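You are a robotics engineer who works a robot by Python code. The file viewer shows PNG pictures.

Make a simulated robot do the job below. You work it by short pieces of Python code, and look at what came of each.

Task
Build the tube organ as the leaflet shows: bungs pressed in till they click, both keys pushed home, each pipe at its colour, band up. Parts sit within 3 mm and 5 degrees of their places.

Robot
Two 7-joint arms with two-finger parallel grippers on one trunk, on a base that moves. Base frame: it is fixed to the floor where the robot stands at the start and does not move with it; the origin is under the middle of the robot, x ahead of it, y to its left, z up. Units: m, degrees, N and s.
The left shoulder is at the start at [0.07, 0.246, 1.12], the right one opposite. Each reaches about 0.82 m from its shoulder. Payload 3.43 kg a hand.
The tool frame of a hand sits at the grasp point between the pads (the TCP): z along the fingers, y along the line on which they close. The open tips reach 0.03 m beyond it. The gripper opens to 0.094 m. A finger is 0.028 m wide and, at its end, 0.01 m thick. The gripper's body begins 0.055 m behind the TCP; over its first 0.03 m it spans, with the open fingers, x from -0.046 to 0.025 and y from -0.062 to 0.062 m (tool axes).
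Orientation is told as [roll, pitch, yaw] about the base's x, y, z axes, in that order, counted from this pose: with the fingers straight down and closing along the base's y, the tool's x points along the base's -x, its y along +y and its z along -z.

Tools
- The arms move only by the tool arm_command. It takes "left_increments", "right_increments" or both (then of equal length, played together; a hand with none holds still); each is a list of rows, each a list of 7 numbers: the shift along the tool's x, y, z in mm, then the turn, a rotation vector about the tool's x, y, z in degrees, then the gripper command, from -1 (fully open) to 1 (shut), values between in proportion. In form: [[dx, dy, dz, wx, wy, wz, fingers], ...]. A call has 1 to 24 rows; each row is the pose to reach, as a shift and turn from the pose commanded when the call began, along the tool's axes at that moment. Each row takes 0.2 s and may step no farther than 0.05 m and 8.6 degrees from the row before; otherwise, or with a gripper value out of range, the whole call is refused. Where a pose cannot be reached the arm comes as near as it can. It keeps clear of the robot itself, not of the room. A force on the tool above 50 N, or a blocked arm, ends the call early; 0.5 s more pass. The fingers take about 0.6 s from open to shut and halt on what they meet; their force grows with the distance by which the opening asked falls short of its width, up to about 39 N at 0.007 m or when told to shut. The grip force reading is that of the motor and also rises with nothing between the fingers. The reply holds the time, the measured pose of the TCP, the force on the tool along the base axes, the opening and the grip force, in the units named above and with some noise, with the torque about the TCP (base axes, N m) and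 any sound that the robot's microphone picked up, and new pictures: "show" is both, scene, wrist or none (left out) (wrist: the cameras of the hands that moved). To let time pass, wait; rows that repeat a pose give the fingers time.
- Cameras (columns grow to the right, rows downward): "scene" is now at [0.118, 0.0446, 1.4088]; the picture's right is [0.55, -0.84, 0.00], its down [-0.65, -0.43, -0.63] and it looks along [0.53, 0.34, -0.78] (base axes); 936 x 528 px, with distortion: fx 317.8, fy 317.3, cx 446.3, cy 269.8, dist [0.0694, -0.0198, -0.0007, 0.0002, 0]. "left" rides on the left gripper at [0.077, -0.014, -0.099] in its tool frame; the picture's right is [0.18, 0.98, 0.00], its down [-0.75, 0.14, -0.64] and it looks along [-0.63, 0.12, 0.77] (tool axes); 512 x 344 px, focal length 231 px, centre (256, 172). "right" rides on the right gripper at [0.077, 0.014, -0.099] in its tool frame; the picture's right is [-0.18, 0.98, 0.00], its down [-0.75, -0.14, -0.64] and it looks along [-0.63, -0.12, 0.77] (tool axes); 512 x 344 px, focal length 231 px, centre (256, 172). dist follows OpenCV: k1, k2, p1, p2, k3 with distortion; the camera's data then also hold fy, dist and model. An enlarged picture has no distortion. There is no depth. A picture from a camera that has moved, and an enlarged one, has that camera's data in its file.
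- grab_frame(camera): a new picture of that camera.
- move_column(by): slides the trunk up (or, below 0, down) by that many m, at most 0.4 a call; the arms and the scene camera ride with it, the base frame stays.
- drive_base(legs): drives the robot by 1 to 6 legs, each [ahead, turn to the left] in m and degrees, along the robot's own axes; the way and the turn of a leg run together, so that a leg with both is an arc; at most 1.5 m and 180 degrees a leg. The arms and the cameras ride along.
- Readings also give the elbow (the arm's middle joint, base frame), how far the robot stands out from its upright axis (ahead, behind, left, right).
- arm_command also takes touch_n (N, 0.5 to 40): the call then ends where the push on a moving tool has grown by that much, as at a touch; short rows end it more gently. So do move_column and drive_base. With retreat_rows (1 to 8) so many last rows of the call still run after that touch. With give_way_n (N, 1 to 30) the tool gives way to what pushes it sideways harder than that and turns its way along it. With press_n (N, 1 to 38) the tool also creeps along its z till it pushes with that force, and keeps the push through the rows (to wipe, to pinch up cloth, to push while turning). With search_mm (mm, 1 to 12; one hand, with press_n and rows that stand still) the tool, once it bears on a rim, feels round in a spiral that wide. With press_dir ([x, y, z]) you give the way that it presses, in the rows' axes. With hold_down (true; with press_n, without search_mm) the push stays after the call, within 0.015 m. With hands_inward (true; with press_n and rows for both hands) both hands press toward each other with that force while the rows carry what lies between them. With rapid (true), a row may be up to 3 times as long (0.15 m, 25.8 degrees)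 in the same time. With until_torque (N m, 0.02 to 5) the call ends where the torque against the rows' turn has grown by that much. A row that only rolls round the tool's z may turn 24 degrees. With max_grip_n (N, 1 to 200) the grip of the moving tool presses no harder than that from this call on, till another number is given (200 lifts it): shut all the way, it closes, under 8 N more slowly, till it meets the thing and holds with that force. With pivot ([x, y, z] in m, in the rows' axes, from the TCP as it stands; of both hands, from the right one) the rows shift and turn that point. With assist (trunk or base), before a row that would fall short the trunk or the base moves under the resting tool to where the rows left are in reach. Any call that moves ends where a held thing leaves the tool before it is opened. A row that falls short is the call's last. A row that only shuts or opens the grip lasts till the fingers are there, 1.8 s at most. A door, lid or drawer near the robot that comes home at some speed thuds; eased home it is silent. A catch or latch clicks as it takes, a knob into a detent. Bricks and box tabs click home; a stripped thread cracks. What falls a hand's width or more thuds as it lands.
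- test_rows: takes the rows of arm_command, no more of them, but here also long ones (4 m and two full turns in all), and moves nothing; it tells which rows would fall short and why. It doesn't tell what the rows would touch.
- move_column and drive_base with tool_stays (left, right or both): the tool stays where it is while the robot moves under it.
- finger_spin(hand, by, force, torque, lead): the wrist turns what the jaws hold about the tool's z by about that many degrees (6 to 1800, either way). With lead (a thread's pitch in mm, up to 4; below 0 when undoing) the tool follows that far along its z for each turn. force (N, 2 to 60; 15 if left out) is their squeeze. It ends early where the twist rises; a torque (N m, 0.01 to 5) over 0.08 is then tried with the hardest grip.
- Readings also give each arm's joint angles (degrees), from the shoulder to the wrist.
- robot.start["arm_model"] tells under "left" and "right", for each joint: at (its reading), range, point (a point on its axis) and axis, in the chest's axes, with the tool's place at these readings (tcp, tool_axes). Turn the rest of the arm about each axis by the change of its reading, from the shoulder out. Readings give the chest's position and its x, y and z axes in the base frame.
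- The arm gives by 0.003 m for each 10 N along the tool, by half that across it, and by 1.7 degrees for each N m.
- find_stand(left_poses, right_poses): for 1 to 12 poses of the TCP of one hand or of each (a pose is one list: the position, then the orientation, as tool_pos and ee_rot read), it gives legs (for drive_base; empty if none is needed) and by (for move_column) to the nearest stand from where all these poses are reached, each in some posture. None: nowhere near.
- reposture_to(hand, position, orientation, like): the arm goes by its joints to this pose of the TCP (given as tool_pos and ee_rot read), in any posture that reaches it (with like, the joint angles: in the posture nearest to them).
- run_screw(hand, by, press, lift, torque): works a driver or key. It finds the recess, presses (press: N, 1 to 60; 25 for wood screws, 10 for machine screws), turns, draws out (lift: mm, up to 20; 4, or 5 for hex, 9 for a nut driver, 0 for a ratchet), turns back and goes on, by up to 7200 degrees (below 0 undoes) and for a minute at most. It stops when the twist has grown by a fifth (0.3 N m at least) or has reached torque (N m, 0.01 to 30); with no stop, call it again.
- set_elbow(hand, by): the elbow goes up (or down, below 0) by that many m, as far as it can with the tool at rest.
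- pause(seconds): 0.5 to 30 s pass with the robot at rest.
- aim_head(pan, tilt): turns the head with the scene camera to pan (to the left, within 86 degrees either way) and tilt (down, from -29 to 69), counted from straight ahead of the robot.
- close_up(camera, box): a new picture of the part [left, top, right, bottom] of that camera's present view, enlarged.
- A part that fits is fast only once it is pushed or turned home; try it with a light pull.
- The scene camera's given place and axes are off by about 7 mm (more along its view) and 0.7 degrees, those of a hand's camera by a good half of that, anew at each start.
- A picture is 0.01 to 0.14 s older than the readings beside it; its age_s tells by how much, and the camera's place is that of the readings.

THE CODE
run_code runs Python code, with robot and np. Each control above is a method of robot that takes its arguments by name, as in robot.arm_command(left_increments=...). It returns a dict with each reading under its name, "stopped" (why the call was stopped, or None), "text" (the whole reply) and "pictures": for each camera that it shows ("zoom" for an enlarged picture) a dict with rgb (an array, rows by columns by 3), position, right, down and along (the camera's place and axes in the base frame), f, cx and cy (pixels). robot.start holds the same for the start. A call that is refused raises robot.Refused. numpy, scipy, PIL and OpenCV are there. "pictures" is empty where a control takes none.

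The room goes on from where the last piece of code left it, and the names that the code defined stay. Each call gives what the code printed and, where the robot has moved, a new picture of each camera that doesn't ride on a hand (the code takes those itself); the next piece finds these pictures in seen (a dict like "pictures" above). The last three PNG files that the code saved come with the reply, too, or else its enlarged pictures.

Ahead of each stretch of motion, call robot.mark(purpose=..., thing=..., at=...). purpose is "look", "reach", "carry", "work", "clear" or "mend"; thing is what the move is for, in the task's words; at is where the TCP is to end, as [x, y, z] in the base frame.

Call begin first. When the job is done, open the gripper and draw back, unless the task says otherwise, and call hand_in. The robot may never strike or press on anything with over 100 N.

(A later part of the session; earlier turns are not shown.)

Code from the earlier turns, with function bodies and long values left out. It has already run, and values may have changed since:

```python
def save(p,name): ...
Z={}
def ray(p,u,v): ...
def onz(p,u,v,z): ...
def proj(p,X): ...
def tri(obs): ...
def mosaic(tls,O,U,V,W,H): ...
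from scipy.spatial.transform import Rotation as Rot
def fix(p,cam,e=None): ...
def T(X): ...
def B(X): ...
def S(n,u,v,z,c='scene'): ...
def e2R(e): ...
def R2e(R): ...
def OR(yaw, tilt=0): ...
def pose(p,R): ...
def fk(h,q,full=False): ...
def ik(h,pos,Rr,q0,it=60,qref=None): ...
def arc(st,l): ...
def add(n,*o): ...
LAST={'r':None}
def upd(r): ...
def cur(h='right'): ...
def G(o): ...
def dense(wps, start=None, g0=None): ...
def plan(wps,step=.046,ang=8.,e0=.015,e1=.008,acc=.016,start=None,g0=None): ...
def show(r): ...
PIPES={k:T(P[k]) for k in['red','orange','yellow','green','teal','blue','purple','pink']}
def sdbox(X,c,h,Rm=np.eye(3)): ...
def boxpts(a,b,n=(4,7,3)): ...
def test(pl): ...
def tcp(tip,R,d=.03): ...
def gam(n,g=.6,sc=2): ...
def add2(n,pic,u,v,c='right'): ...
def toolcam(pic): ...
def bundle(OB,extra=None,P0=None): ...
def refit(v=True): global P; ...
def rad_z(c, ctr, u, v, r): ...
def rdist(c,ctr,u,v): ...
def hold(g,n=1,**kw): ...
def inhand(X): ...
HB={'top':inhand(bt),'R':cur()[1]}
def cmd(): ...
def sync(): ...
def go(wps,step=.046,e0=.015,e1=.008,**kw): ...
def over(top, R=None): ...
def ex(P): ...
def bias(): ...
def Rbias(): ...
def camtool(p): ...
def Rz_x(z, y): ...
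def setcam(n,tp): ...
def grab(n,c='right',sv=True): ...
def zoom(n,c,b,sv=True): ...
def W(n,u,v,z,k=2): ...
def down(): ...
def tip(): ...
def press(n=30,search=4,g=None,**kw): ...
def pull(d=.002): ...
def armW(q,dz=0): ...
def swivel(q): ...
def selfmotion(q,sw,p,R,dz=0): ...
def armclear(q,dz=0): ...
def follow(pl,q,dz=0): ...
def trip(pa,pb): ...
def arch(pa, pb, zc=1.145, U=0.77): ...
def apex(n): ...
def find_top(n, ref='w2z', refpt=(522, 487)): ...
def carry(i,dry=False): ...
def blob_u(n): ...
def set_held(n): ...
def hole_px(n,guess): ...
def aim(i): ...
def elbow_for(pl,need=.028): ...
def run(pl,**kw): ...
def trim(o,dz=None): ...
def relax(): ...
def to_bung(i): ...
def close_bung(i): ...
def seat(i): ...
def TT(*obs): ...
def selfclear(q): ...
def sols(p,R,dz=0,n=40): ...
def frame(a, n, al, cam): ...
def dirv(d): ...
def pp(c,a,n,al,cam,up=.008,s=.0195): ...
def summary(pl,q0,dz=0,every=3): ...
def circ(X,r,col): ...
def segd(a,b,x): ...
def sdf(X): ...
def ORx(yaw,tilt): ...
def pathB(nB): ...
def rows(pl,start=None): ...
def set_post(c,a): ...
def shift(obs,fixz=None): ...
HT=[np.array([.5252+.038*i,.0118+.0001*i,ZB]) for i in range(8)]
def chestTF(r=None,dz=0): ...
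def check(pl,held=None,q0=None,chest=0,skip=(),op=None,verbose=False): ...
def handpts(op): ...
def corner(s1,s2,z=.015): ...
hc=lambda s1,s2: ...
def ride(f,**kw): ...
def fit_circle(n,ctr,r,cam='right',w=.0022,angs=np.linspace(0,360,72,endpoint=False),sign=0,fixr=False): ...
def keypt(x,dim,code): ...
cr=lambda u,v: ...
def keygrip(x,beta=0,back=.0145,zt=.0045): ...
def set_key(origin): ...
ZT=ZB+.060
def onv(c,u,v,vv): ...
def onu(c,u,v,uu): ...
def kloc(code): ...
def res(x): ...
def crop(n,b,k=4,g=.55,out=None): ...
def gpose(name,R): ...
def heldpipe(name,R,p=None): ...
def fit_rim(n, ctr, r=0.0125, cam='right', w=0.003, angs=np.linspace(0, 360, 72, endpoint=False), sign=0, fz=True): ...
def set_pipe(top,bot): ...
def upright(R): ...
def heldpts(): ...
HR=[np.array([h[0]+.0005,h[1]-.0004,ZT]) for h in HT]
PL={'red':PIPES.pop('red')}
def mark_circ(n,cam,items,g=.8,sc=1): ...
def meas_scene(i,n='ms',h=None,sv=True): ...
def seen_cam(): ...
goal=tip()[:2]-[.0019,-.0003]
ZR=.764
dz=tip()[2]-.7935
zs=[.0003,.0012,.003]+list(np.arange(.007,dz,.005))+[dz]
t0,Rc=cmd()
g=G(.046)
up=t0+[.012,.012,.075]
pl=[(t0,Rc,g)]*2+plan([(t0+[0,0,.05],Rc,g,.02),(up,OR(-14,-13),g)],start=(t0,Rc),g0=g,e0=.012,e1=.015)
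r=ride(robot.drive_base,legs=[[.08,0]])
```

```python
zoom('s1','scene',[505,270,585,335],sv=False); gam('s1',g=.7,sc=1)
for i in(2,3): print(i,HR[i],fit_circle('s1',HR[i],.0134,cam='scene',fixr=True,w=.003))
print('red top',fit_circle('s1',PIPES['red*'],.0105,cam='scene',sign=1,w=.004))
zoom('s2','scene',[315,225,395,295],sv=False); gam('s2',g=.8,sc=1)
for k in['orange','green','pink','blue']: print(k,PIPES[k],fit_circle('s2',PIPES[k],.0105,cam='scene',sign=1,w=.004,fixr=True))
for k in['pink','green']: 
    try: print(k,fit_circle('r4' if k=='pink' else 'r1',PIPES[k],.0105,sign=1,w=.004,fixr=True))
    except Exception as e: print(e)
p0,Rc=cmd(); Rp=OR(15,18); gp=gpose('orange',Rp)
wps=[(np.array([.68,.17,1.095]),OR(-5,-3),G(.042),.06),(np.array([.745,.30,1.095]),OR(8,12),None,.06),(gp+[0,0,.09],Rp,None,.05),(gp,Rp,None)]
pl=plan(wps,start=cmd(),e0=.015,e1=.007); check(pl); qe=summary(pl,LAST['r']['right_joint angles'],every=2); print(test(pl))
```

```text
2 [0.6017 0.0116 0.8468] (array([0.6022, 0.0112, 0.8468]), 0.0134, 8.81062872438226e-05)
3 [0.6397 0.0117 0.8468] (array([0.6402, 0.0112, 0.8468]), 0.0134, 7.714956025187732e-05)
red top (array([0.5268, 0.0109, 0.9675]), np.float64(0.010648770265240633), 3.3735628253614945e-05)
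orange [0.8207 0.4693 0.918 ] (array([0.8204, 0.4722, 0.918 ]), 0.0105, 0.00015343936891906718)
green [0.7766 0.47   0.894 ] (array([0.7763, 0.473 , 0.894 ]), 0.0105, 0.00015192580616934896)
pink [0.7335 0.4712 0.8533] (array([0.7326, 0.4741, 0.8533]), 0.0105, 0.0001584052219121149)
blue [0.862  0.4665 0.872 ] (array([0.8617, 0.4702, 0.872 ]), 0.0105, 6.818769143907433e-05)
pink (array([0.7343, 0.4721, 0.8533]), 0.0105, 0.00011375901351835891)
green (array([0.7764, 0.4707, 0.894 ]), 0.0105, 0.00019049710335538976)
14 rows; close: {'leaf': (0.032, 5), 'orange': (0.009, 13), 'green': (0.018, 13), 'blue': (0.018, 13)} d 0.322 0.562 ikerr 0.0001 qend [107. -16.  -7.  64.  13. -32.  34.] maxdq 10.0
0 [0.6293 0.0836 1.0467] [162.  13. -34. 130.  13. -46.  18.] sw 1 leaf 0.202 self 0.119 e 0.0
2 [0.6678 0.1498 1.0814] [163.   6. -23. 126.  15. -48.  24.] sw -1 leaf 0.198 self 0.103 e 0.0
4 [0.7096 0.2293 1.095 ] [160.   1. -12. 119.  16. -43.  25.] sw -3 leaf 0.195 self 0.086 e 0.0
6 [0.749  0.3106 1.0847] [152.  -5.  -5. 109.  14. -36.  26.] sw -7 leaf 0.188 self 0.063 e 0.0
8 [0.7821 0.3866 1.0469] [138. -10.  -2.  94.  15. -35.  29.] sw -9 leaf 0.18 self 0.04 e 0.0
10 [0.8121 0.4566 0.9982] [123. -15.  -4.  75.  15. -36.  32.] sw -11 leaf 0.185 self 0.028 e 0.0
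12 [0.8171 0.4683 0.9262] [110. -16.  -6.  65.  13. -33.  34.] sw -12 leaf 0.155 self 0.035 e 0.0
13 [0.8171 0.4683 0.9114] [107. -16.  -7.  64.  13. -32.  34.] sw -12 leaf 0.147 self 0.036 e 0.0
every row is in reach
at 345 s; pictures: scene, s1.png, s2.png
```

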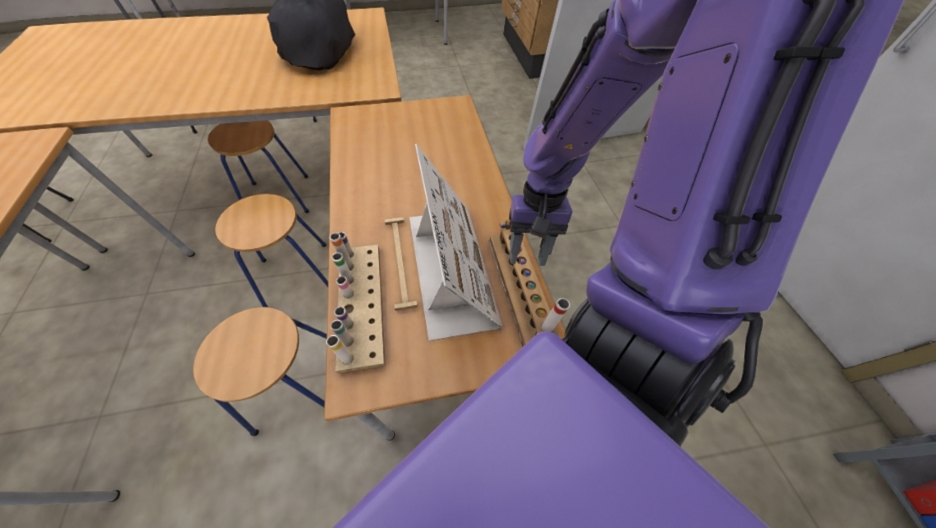

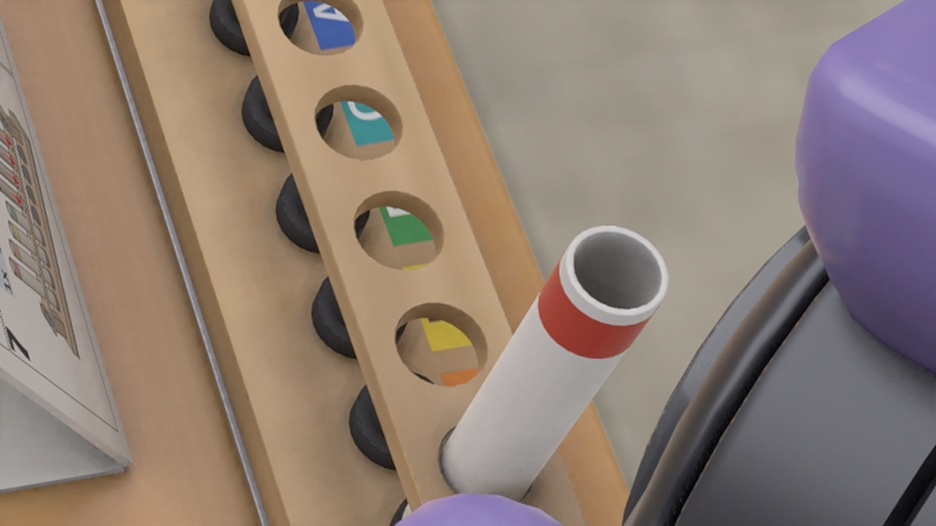

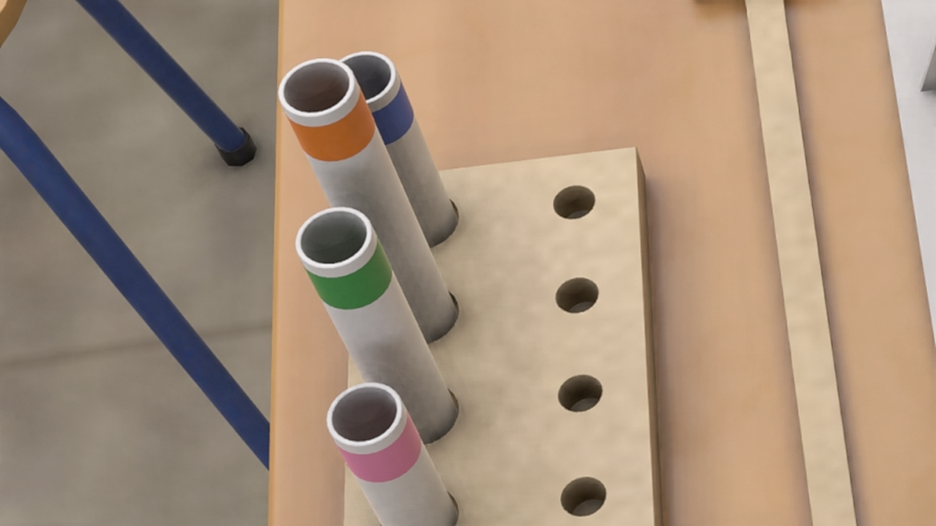

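```python
PIPES['orange'][:2]=[.8207,.470]; PIPES['green'][:2]=[.7765,.4707]; PIPES['pink'][:2]=[.7340,.4721]; PIPES['blue'][:2]=[.862,.468]
HR=[np.array([h[0]+.0008,h[1]-.0007,ZT]) for h in HT]
gp=gpose('orange',Rp)
wps=[(np.array([.68,.17,1.10]),OR(-5,-3),G(.046),.06),(np.array([.745,.30,1.10]),OR(8,12),None,.06),(gp+[0,0,.09],Rp,None,.05),(gp,Rp,None)]
pl=plan(wps,start=cmd(),e0=.015,e1=.006); check(pl)
robot.mark(purpose='reach',thing='orange pipe',at=list(B(gp)))
r=run(pl)
def see_top(name,n='pt',sv=True):
    zoom(n,'right',[150,20,350,220],sv=False)
    c,e=fit_rim(n,PIPES[name],r=.0105,sign=1,w=.0035); c2=fit_circle(n,PIPES[name],.0105,sign=1,w=.0035,fixr=True)
    print('  top',c,round(e*1e3,2),'at known height',c2[0],round(c2[2]*1e3,2),'in hand',inhand(c2[0]-[0,0,.018]))
    if sv: mark_circ(n,'right',[(c2[0],.0105,'lime')],sc=2)
    return c,c2[0]
see_top('orange')
```

```text
15 rows; close: {'orange': (0.011, 14), 'green': (0.018, 14), 'blue': (0.019, 14)} d 0.321 0.563 ikerr 0.0 qend [107. -16.  -7.  63.  13. -32.  34.] maxdq 9.0
t 348.3 T [0.8138 0.4664 0.9166] z [ 0.3038  0.086  -0.9489] F [-0.5 -0.1 -0.3] op 0.0457 gf 0.1 q [107.7, -15.9, -7.0, 63.7, 13.5, -31.9, 33.8] cz 1.2562 ["right joints allow a turn about the tool's z of: [70.0, -250.0]"]
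   err mm [-3.3 -2.6  5.2] deg [ 0.4 -0.3 -0.1]
  top [0.8206 0.4704 0.9183] 0.07 at known height [0.8211 0.4705 0.918 ] 0.09 in hand [-0.0025  0.002   0.0183]
at 348 s; pictures: scene, pt.png
```

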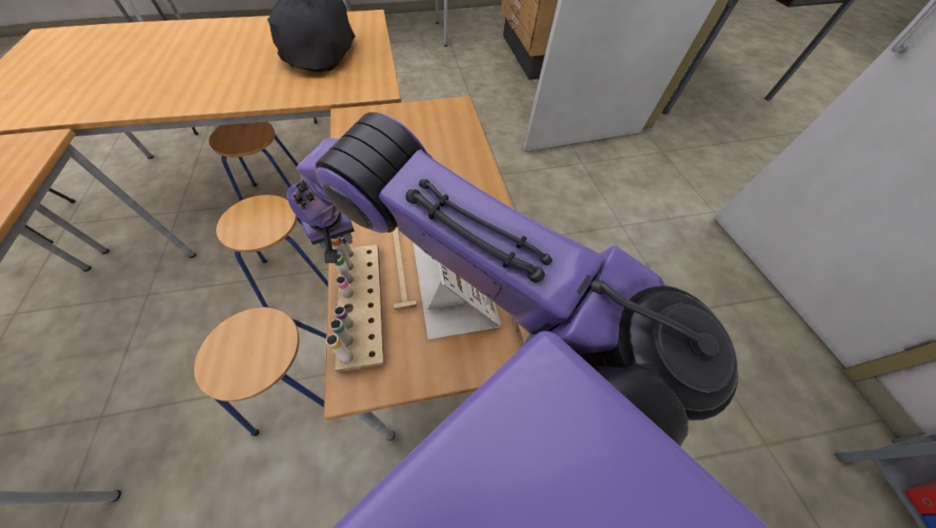

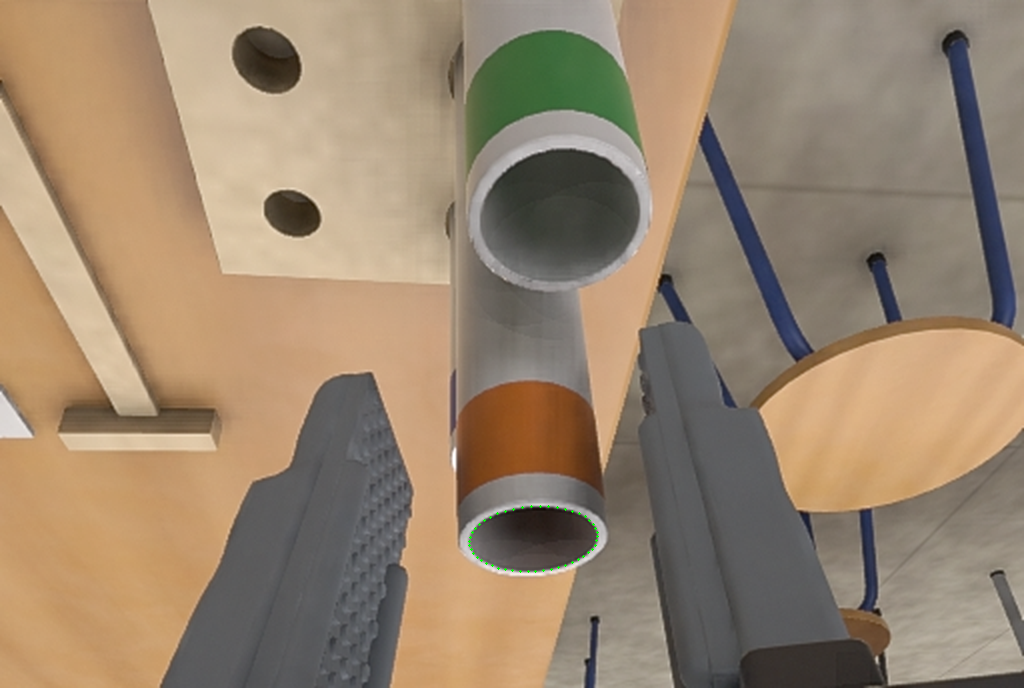

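```python
PIPES['orange'][:2]=[.8209,.4704]
def grip_pipe(name,gain=.65):
    t0,Rc=cmd(); d=(gpose(name,cur()[1])-cur()[0]); print('  to go',d*1000)
    if np.abs(d[:2]).max()>.002 or abs(d[2])>.004:
        run([(t0+d*gain*.7,Rc,G(.040)),(t0+d*gain,Rc,G(.034))])
    r=hold(1.0,1)
    if r['right_gripper_force']<30: r=hold(1.0,1)
    return r
grip_pipe('orange'); c,c2=see_top('orange')
grab('o1'); gam('o1')
```

```text
to go [ 3.4467  2.9528 -5.2136]
t 349.3 T [0.8175 0.4691 0.9125] z [ 0.3042  0.0843 -0.9489] F [ 0.2 -0.9  0. ] op 0.0336 gf 0.1 q [106.4, -15.7, -7.3, 61.8, 13.5, -32.6, 34.2] cz 1.2562 ["right joints allow a turn about the tool's z of: [70.0, -250.0]"]
   err mm [-1.9 -1.9  4.5] deg [ 0.3 -0.3 -0.1]
t 349.8 T [0.8176 0.4692 0.913 ] z [ 0.3042  0.0843 -0.9489] F [ 0.  -0.4  0.2] op 0.0241 gf 38.8 q [106.4, -15.8, -7.3, 61.8, 13.5, -32.6, 34.2] cz 1.2562 ["right joints allow a turn about the tool's z of: [70.0, -250.0]"]
  top [0.8208 0.4705 0.9181] 0.14 at known height [0.821  0.4706 0.918 ] 0.18 in hand [0.0007 0.0004 0.0135]
at 350 s; pictures: scene, pt.png, o1.png
```

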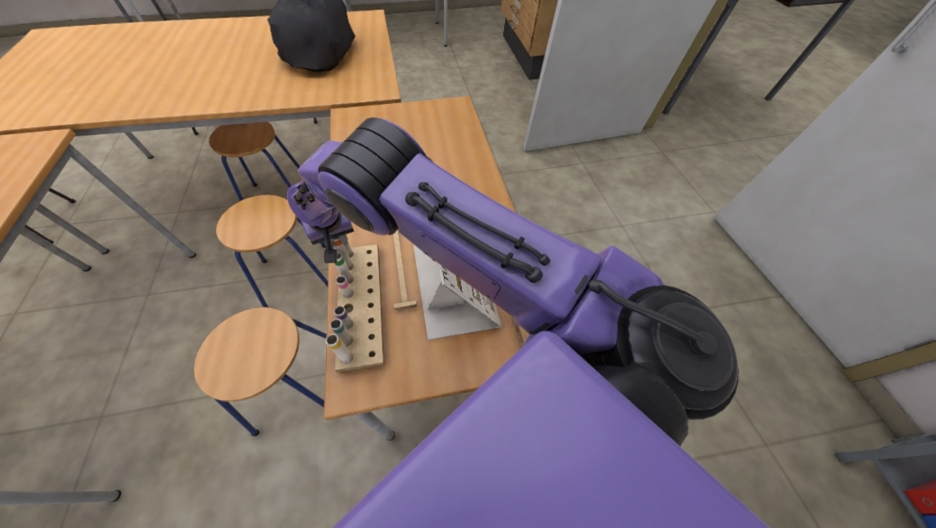

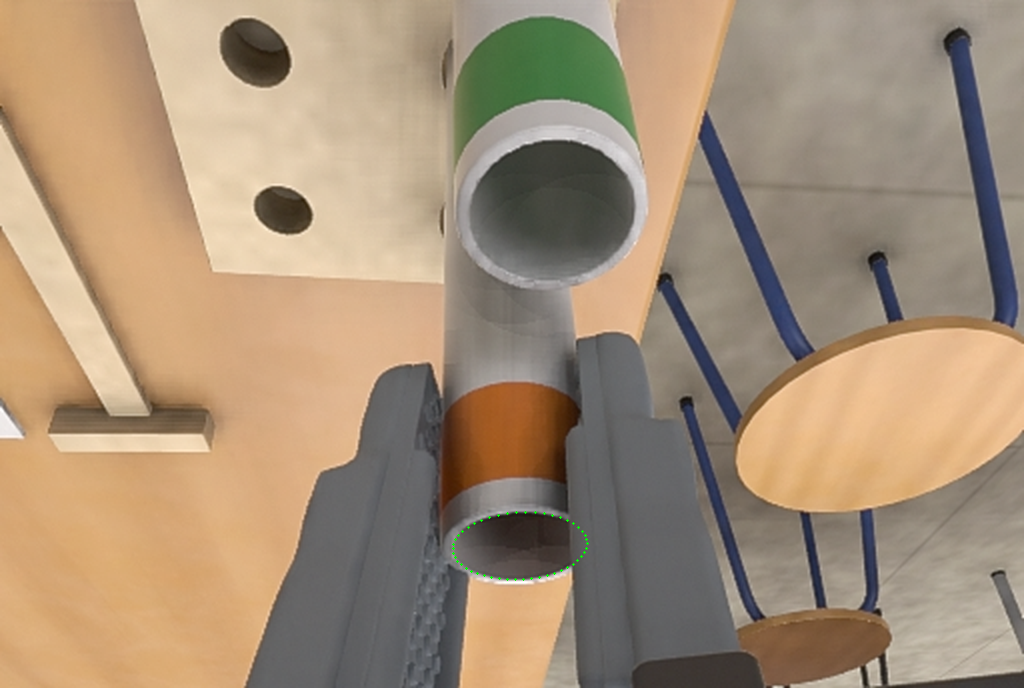

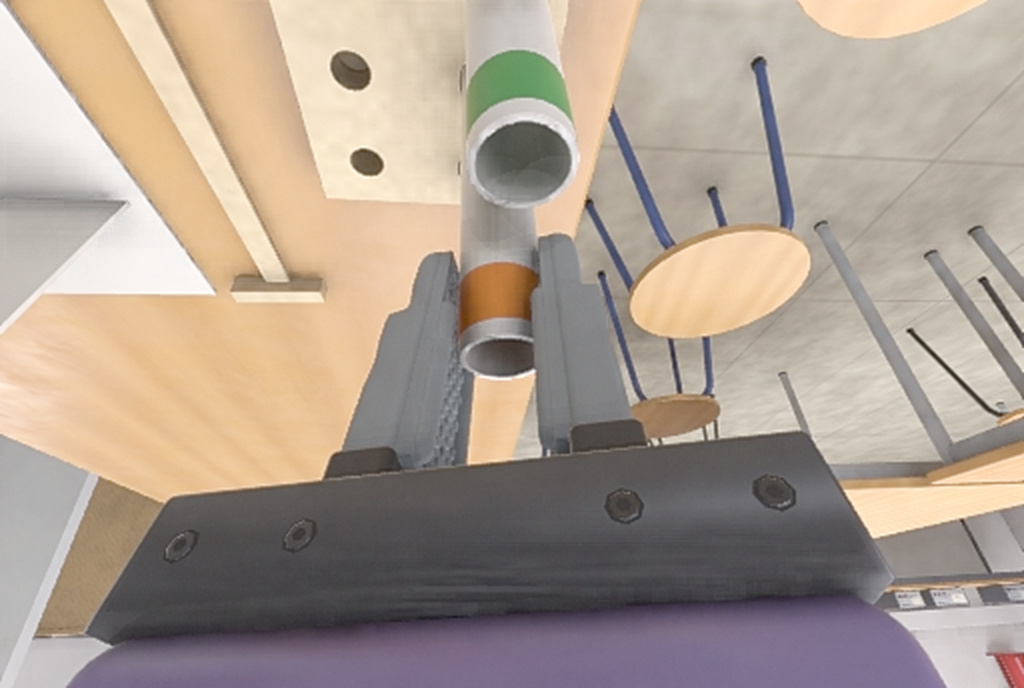

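```python
set_pipe([.8209,.4705,.918],[.8215,.4703,ZR]); PL['orange']=PIPES.pop('orange')
p0,Rc=cmd()
def carry_wps(i,y0,y1,tilt,L,h=.009,uc=None,dv=0):
    Rh=upright(OR(y1,tilt)); hv=over(HR[i]+[0,0,h],Rh); p0,Rc=cmd(); zc=1.026+.028+(hv[2]-ZT-h)
    uc=uc or max(.68,(p0[0]+hv[0])/2); Y=lambda f:OR(y0+(y1-y0)*f,tilt)
    return [(p0+[0,0,.075],Rc,None,.035),(np.array([(p0[0]*.45+uc*.55),.345,zc-.015]),Y(.33),None,.07),(np.array([uc,.235,zc+.018]),Y(.55),None,.06),(np.array([hv[0]*.6+uc*.4,.085,zc-.07]),Y(.85),None,.06),(hv+[0,0,.045],Rh,None,.025),(hv,Rh,None)],Rh,hv
for y1 in(160,-168):
    wps,Rh,hv=carry_wps(1,15,y1,18,.154,uc=.70)
    pl=plan(wps,start=cmd(),e0=.008,e1=.004,ang=8.4); print(y1); check(pl,held=heldpts(),op=.025); summary(pl,LAST['r']['right_joint angles'],every=3); print(test(pl))
```

```text
160
23 rows; close: {'leaf': (0.029, 12), 'table': (0.013, 0), 'green': (0.016, 3), 'blue': (0.015, 0), 'red*': (0.014, 22), 'rail': (0.009, 22)} d 0.305 0.568 ikerr 0.0558 qend [ 159.   22.  -48.  132.   12.  -43. -172.] maxdq 39.0
0 [0.8194 0.471  0.9231] [107. -16.  -7.  61.  14. -35.  35.] sw -12 leaf 0.153 self 0.037 e 0.0
3 [0.8049 0.4433 1.0281] [128. -10.   0.  80.  12. -35.  20.] sw -6 leaf 0.188 self 0.038 e 0.0
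6 [0.7717 0.3796 1.1317] [150.   8.   6.  98.   4. -41.  -4.] sw 10 leaf 0.237 self 0.088 e 0.0
9 [0.7349 0.3064 1.1985] [166.  24.   5. 107.  -1. -56. -23.] sw 26 leaf 0.289 self 0.135 e 0.0
12 [0.6939 0.2241 1.2081] [170.  13. -15. 115.  25. -67. -70.] sw 10 leaf 0.262 self 0.119 e 0.048
15 [0.6496 0.14   1.1653] [ 170.   -2.  -35.  123.   45.  -75. -120.] sw -8 leaf 0.289 self 0.092 e 0.0
18 [0.601  0.0577 1.1022] [ 168.    6.  -45.  130.   29.  -64. -152.] sw -4 leaf 0.273 self 0.111 e 0.0
21 [0.5675 0.0104 1.0161] [ 161.   20.  -49.  132.   14.  -45. -172.] sw -2 leaf 0.241 self 0.134 e 0.0
22 [0.5675 0.0104 1.0048] [ 159.   22.  -48.  132.   12.  -43. -172.] sw -2 leaf 0.235 self 0.137 e 0.0
every row is in reach
-168
27 rows; close: {'leaf': (0.03, 14), 'table': (0.014, 0), 'green': (0.016, 3), 'blue': (0.015, 0), 'red*': (0.014, 25), 'rail': (0.009, 26)} d 0.296 0.568 ikerr 0.0002 qend [141.   2. -46. 134.  41. -43. 139.] maxdq 9.0
0 [0.8194 0.471  0.9236] [107. -16.  -7.  61.  14. -35.  35.] sw -12 leaf 0.154 self 0.036 e 0.0
3 [0.8071 0.4474 1.0213] [125. -18.  -7.  75.  19. -41.  44.] sw -16 leaf 0.202 self 0.018 e 0.0
6 [0.7802 0.3958 1.1054] [140. -23.  -9.  87.  25. -53.  67.] sw -24 leaf 0.249 self 0.012 e 0.0
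9 [0.7511 0.3391 1.1785] [153. -23. -11.  94.  28. -67.  91.] sw -26 leaf 0.289 self 0.027 e 0.0
12 [0.7201 0.2762 1.2082] [160. -23. -15. 101.  31. -77. 111.] sw -28 leaf 0.289 self 0.024 e 0.0
15 [0.686  0.2088 1.2034] [164. -23. -20. 111.  33. -80. 127.] sw -28 leaf 0.289 self 0.015 e 0.0
18 [0.6501 0.1408 1.1658] [162. -22. -29. 121.  36. -75. 137.] sw -29 leaf 0.26 self 0.024 e 0.0
21 [0.612  0.0749 1.1184] [156. -18. -40. 130.  38. -67. 144.] sw -28 leaf 0.24 self 0.05 e 0.0
24 [0.5689 0.0144 1.0433] [146.  -4. -49. 135.  41. -51. 143.] sw -27 leaf 0.229 self 0.071 e 0.0
26 [0.5674 0.0123 1.0048] [141.   2. -46. 134.  41. -43. 139.] sw -26 leaf 0.206 self 0.081 e 0.0
every row is in reach
at 350 s; pictures: scene
```

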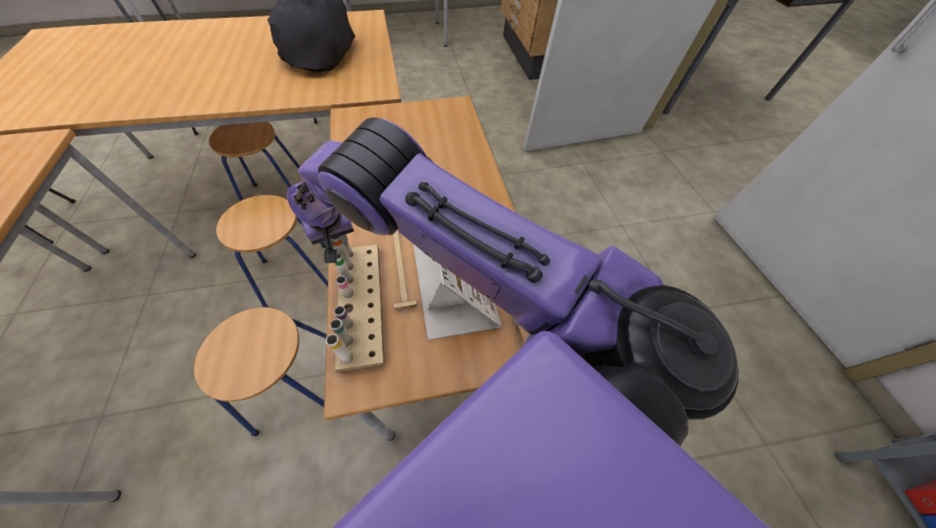

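```python
wps,Rh,hv=carry_wps(1,15,-170,18,.154,uc=.70,h=.010)
pl=plan(wps,start=cmd(),e0=.008,e1=.004,ang=8.5); check(pl,held=heldpts(),op=.025); t=test(pl); print(t,len(pl))
if t.startswith('every'):
    robot.mark(purpose='carry',thing='orange pipe',at=list(B(over(HR[1]*[1,1,0]+[0,0,.796],Rh))))
    r=run(pl); print((tip()-HR[1])*1000)
    meas_scene(1)
    zoom('o2','right',[170,0,320,100],sv=False); gam('o2',g=.8)
```

```text
27 rows; close: {'leaf': (0.03, 14), 'table': (0.013, 0), 'green': (0.016, 3), 'blue': (0.015, 0), 'red*': (0.014, 25), 'rail': (0.01, 26)} d 0.297 0.568 ikerr 0.0002 qend [141.   2. -46. 134.  42. -44. 140.] maxdq 9.0
every row is in reach 27
t 353.2 T [0.7055 0.2502 1.2129] z [ 0.0614 -0.2996 -0.9521] F [ 0.5  0.4 -0.9] op 0.0235 gf 39.6 q [165.0, -13.7, -9.3, 105.4, 19.8, -77.3, 126.7] cz 1.2558 ["right joints allow a turn about the tool's z of: [20.0, -360.0]"]
   err mm [-3.6 -4.   1.9] deg [ 0.3 -0.4 -0. ]
t 356.2 T [0.5635 0.0102 1.0063] z [-0.3029 -0.0519 -0.9516] F [-0.4 -0.3 -0.1] op 0.0235 gf 39.5 q [143.5, 4.7, -46.1, 134.3, 37.2, -41.9, 142.0] cz 1.259 ["right joints allow a turn about the tool's z of: [40.0, -360.0]"]
   err mm [-4.  -2.1  0.5] deg [ 0.5 -0.2  0. ]
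[-3.3742 -0.8628 10.4496]
  scene: hole [0.5638 0.0113 0.8468] 0.07 pipe [0.5582 0.0086 0.8573] 0.08 off mm [-5.6 -2.7 10.4] slope [ 0.41 -0.4 ]
at 356 s; pictures: scene, ms.png, o2.png
```

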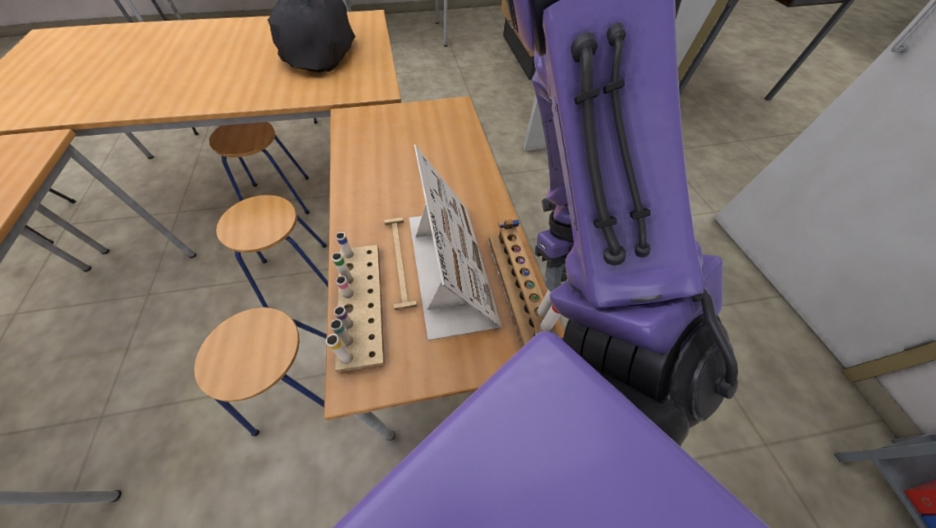

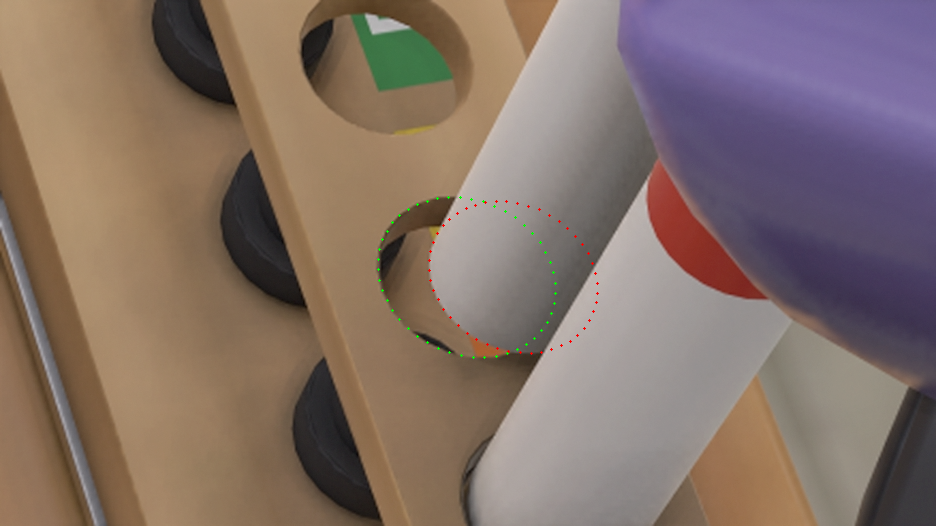

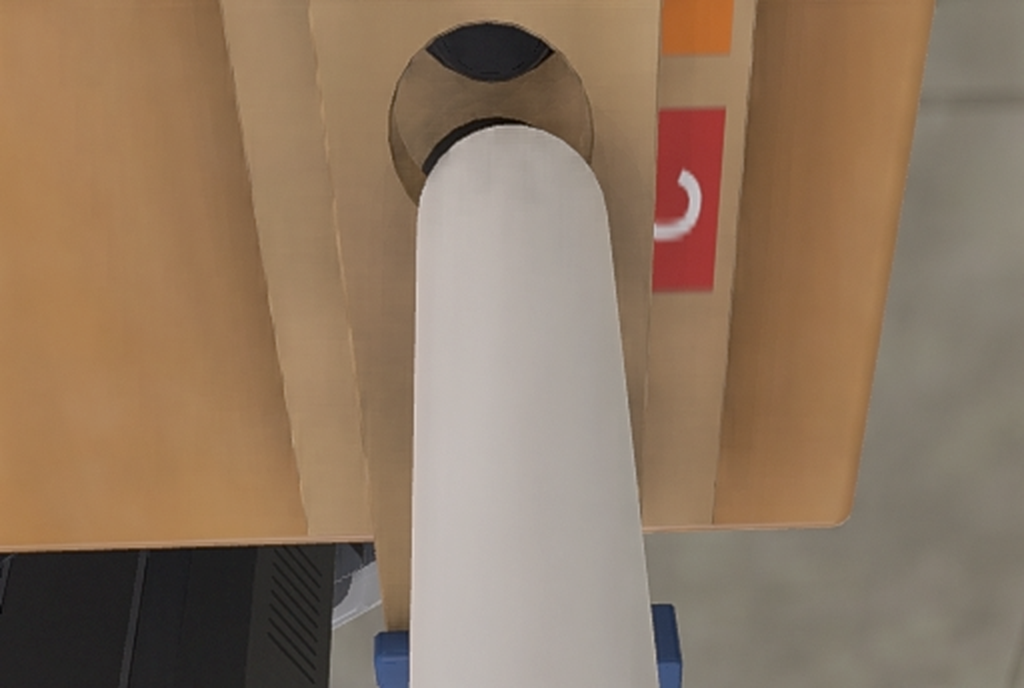

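```python
def meas_hand(i,n='mh',sv=True,span=70,hole=None):
    p=fix(grab(n,sv=False),'right'); uv=proj(p,B(HR[i]+[0,0,.003])); x0=int(np.clip(uv[0]-45,0,512-90)); y0=int(np.clip(uv[1]-32,0,344-60))
    zoom(n,'right',[x0,y0,x0+90,y0+60],sv=False)
    cam=T(fix(Z[n],'right')['position']); a0=np.degrees(np.arctan2(*(cam-HR[i])[[1,0]])); t=tip()
    hh=fit_circle(n,HR[i] if hole is None else hole,.0134,angs=a0+np.linspace(-span,span,40),fixr=True,w=.003)
    bs=fit_circle(n,t,.0125,angs=a0+np.linspace(-75,75,40),fixr=True,w=.003,sign=-1)
    if sv: mark_circ(n,'right',[(hh[0],.0134,'lime'),(bs[0],.0125,'red')],sc=2)
    sl=(HR[i]-cam)[:2]/(cam[2]-ZT)
    print('  hand: hole',hh[0],round(hh[2]*1e3,2),'pipe',bs[0],round(bs[2]*1e3,2),'off mm',((bs[0]-hh[0])*1000).round(1),'slope',sl.round(2))
    return hh[0],bs[0],sl
def both(i,**kw):
    a,b=meas_scene(i); cam=T(fix(Z['ms'],'scene')['position']); s1=(HR[i]-cam)[:2]/(cam[2]-ZT); c,d,s2=meas_hand(i,**kw)
    o1=(b-a)[:2]; o2=(d-c)[:2]; ds=s1-s2; dl=(o2-o1)@ds/(ds@ds+.01)   # bottom is lower by dl
    o=((o1+s1*dl)+(o2+s2*dl))/2; h=tip()[2]-ZT-dl
    print('  => off',(o*1000).round(1),'h',round(h*1000,1),'lower by',round(dl*1000,1),'disagree',((o1+s1*dl-o2-s2*dl)*1000).round(1))
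    return o,h
o,h=both(1,span=90)
```

```text
scene: hole [0.5638 0.0113 0.8468] 0.08 pipe [0.5582 0.0086 0.8573] 0.06 off mm [-5.6 -2.7 10.4] slope [ 0.41 -0.4 ]
  hand: hole [0.5635 0.0114 0.8468] 0.18 pipe [0.5574 0.009  0.8573] 0.03 off mm [-6.2 -2.4 10.4] slope [-0.46  0.  ]
  => off [-5.9 -2.4] h 11.2 lower by -0.7 disagree [-0.  -0.1]
at 356 s; pictures: ms.png, mh.png
```

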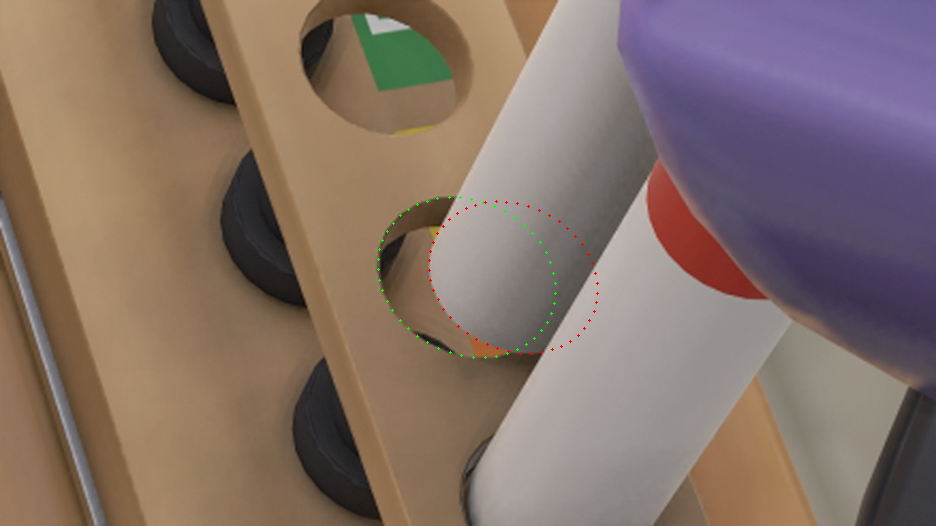

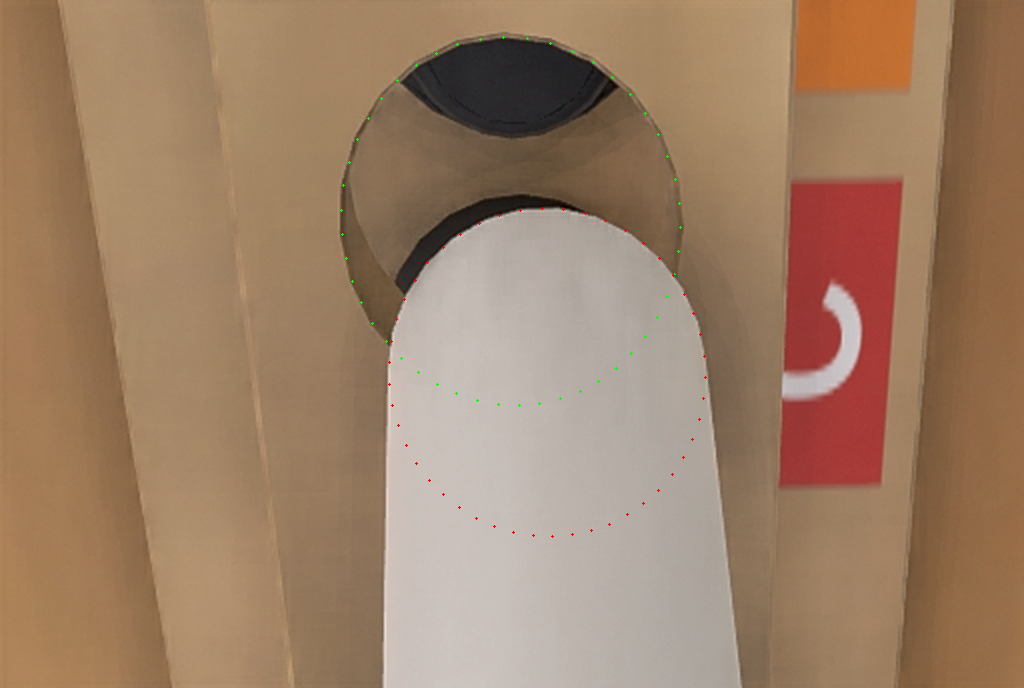

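```python
def approach(i,o,h,hto=.0025,gain=.85):
    HB['top']=inhand(HR[i]+[o[0],o[1],h])
    p,R=cur(); R2=upright(R); tg=over(HR[i]+[o[0]*(1-gain),o[1]*(1-gain),hto],R2); t0,Rc=cmd(); D=Rot.from_matrix(R2@R.T).as_rotvec()
    print('  lean',np.degrees(T(D)).round(1))
    r=run([(t0+(tg-p)*f,Rot.from_rotvec(D*f).as_matrix()@Rc,1.) for f in(.4,.75,.93,1)]); print('  tip',((tip()-HR[i])*1000).round(1)); return r
approach(1,o,h); o,h=both(1)
```

```text
lean [ 0.1 -0.7 -0. ]
t 357.2 T [0.5673 0.0103 0.9989] z [-0.2938 -0.0556 -0.9542] F [ 0.8 -0.4 -0.3] op 0.0235 gf 39.0 q [142.4, 5.8, -45.1, 133.5, 37.5, -40.3, 141.5] cz 1.259 ["right joints allow a turn about the tool's z of: [50.0, -360.0]"]
   err mm [-3.3 -3.7  1.7] deg [ 0.2 -0.1  0.1]
  tip [-0.7 -2.8  3.7]
  scene: hole [0.564  0.0115 0.8468] 0.05 pipe [0.5634 0.0099 0.8505] 0.08 off mm [-0.6 -1.6  3.7] slope [ 0.41 -0.4 ]
  hand: hole [0.5628 0.0105 0.8468] 0.06 pipe [0.5628 0.0086 0.8505] 0.01 off mm [-0.  -1.9  3.7] slope [-0.48 -0.  ]
  => off [-0.3 -1.9] h 3.1 lower by 0.6 disagree [-0. -0.]
at 357 s; pictures: scene, ms.png, mh.png
```

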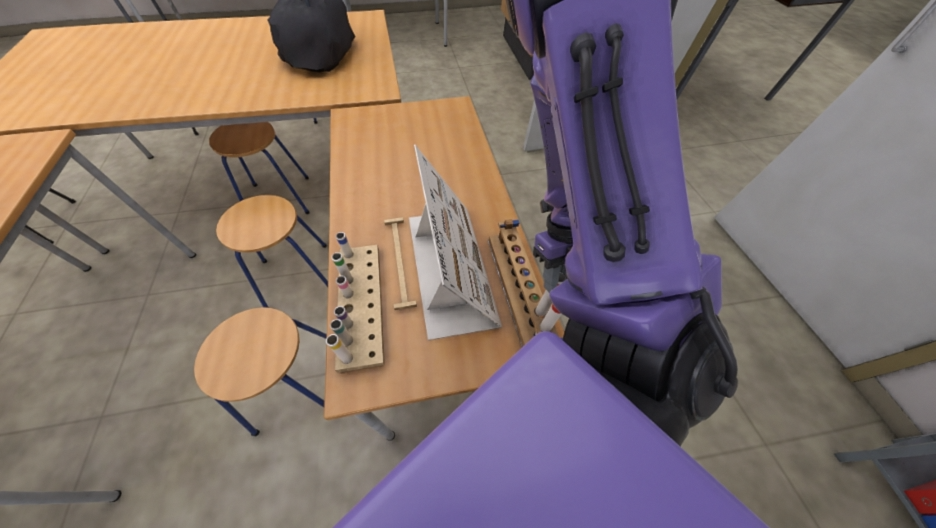

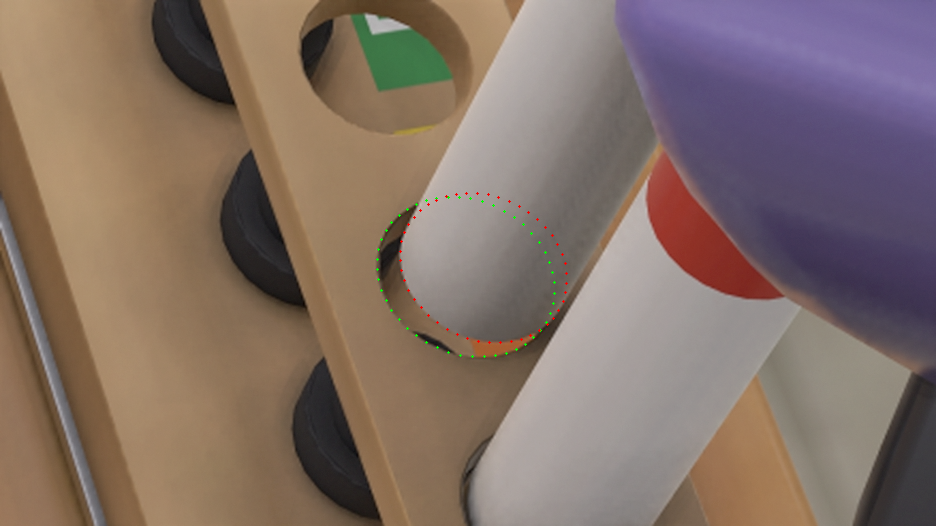

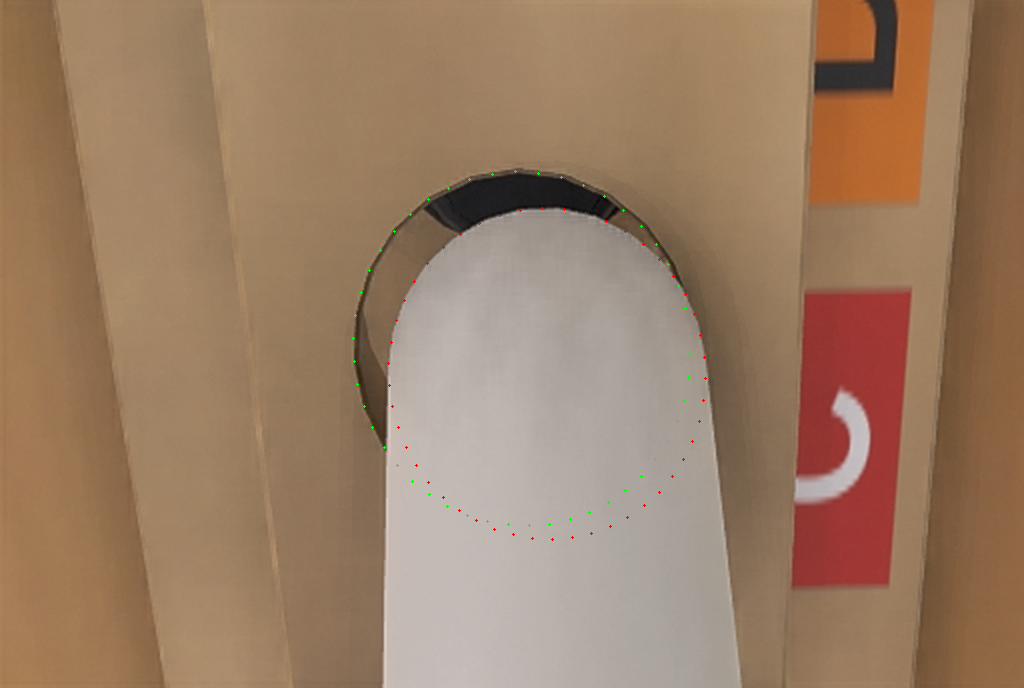

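```python
def trim(i,o,h,hto,gain=.8):
    t0,Rc=cmd(); d=np.r_[-o*gain,min(0,hto-h)]
    HB['top']=inhand(HR[i]+[o[0],o[1],h])
    run([(t0+d*.6,Rc,1.),(t0+d,Rc,1.)]); print('  tip',((tip()-HR[i])*1000).round(1))
def lower(i,o=(0,0),zb=.7935,touch=4):
    t0,Rc=cmd(); dz=tip()[2]-zb; o=np.array(o)
    zs=[.0015,.004]+list(np.arange(.009,dz-.002,.005))+[dz]
    r=run([(t0+[-o[0],-o[1],-z],Rc,1.) for z in zs],touch_n=touch); print('  tip',tip(),((tip()-HR[i])*1000).round(1),r['right_wrist_torque']); return r
trim(1,o,h,.0018); o,h=both(1)
if np.linalg.norm(o)<.0008:
    r=lower(1,o*.5)
    zoom('ms','scene',[520,295,565,330]); gam('ms',g=.6,sc=1)
```

```text
t 357.9 T [0.5678 0.0127 0.9967] z [-0.2938 -0.0556 -0.9542] F [ 0.2 -0.1 -0.3] op 0.0235 gf 38.6 q [142.2, 5.7, -44.7, 133.4, 37.7, -40.1, 141.8] cz 1.259 ["right joints allow a turn about the tool's z of: [40.0, -360.0]"]
   err mm [-3.1 -2.8  0.8] deg [ 0.2 -0.1  0.1]
  tip [0.2 0.5 0.9]
  scene: hole [0.5643 0.0101 0.8468] 0.24 pipe [0.5629 0.0114 0.8477] 0.22 off mm [-1.4  1.2  0.9] slope [ 0.41 -0.4 ]
  hand: hole [0.5617 0.0109 0.8468] 0.14 pipe [0.5631 0.0111 0.8477] 0.04 off mm [1.4 0.2 0.9] slope [-0.49 -0.01]
  => off [-0.1  0.1] h -2.1 lower by 3.0 disagree [-0.1 -0.1]
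t 360.7 T [0.5661 0.0121 0.9553] z [-0.2871 -0.0557 -0.9563] F [ 0.8 -0.8 -0.1] op 0.0235 gf 38.6 q [136.4, 11.9, -40.8, 131.1, 38.5, -32.0, 138.1] cz 1.259 ["right joints allow a turn about the tool's z of: [50.0, -360.0]", "stopped in row 12 (right hand): the force on the tool changed by as much as was asked; the commanded pose now lies on the row's line, as far along as the tool got"]
   err mm [-4.9 -3.3 13.6] deg [ 0.1 -0.5  0. ]
  tip [0.5636 0.0111 0.8063] [ -0.4  -0.1 -40.5] [-0.06, 0.03, 0.03]
at 361 s; pictures: scene, mh.png, ms.png
```

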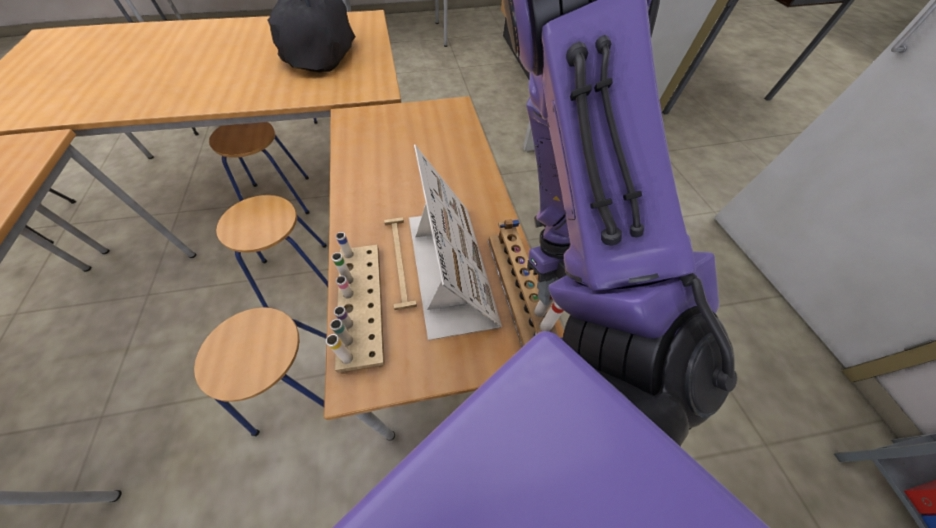

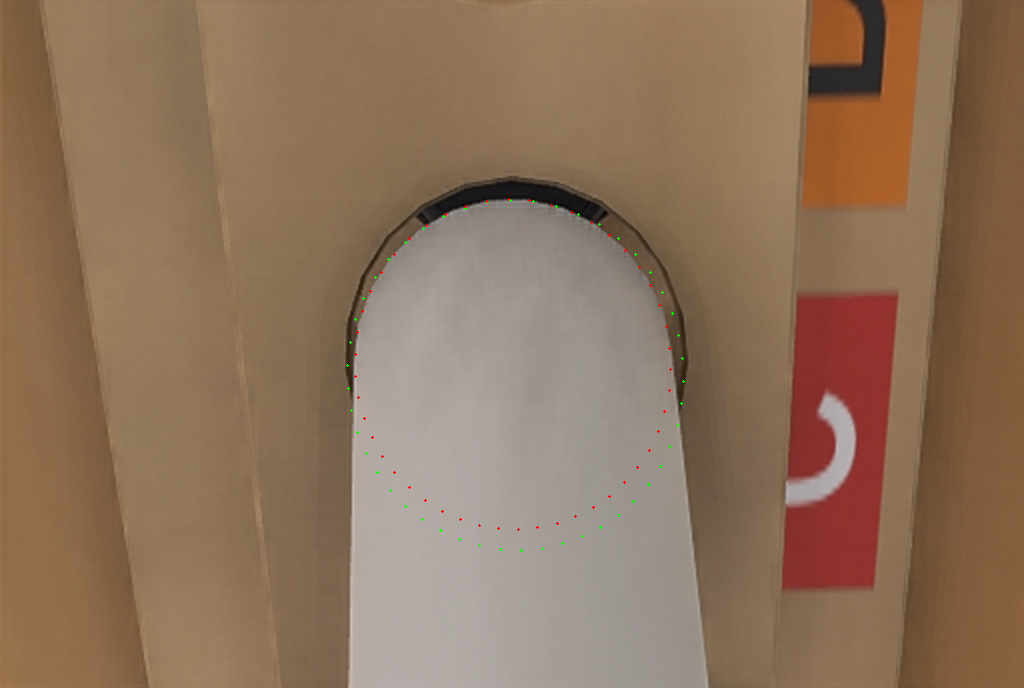

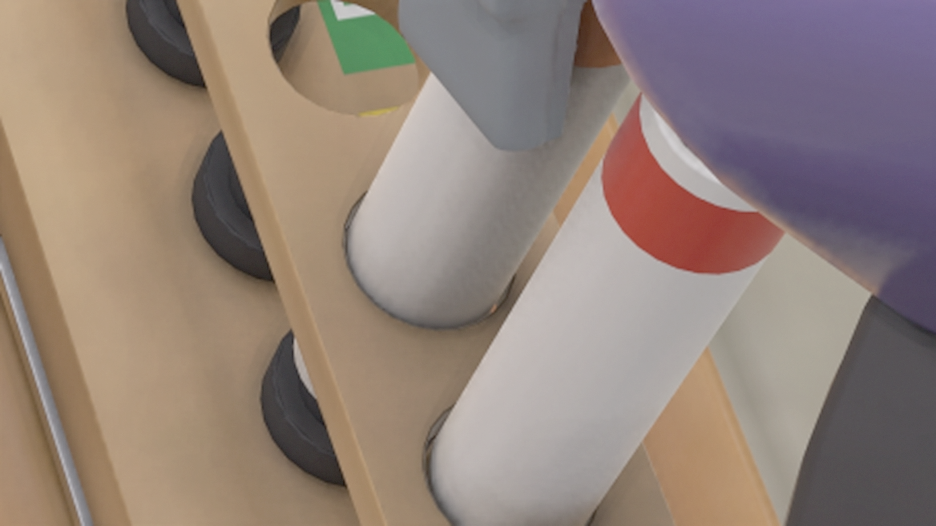

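```python
robot.mark(purpose='work',thing='orange pipe',at=list(B(cur()[0]-[0,0,.0105])))
r=press(12,2); print(tip(),((tip()-HR[1])*1000).round(1),r['right_wrist_torque'])
zoom('ms','scene',[520,295,565,330]); gam('ms',g=.6,sc=1)
```

```text
t 379.1 T [0.5686 0.0133 0.9439] z [-0.2991 -0.0554 -0.9526] F [-2.5 -2.   7.1] op 0.0235 gf 39.2 q [133.5, 12.1, -39.7, 129.3, 40.8, -32.5, 138.2] cz 1.2579 ["right joints allow a turn about the tool's z of: [50.0, -360.0]", 'the right tool went since the first touch: [0.001, 0.0009, 0.0]']
  stopped: None
[0.5644 0.0115 0.7949] [  0.4   0.3 -51.9] [-0.31, 0.22, 0.02]
at 379 s; pictures: scene, ms.png
```

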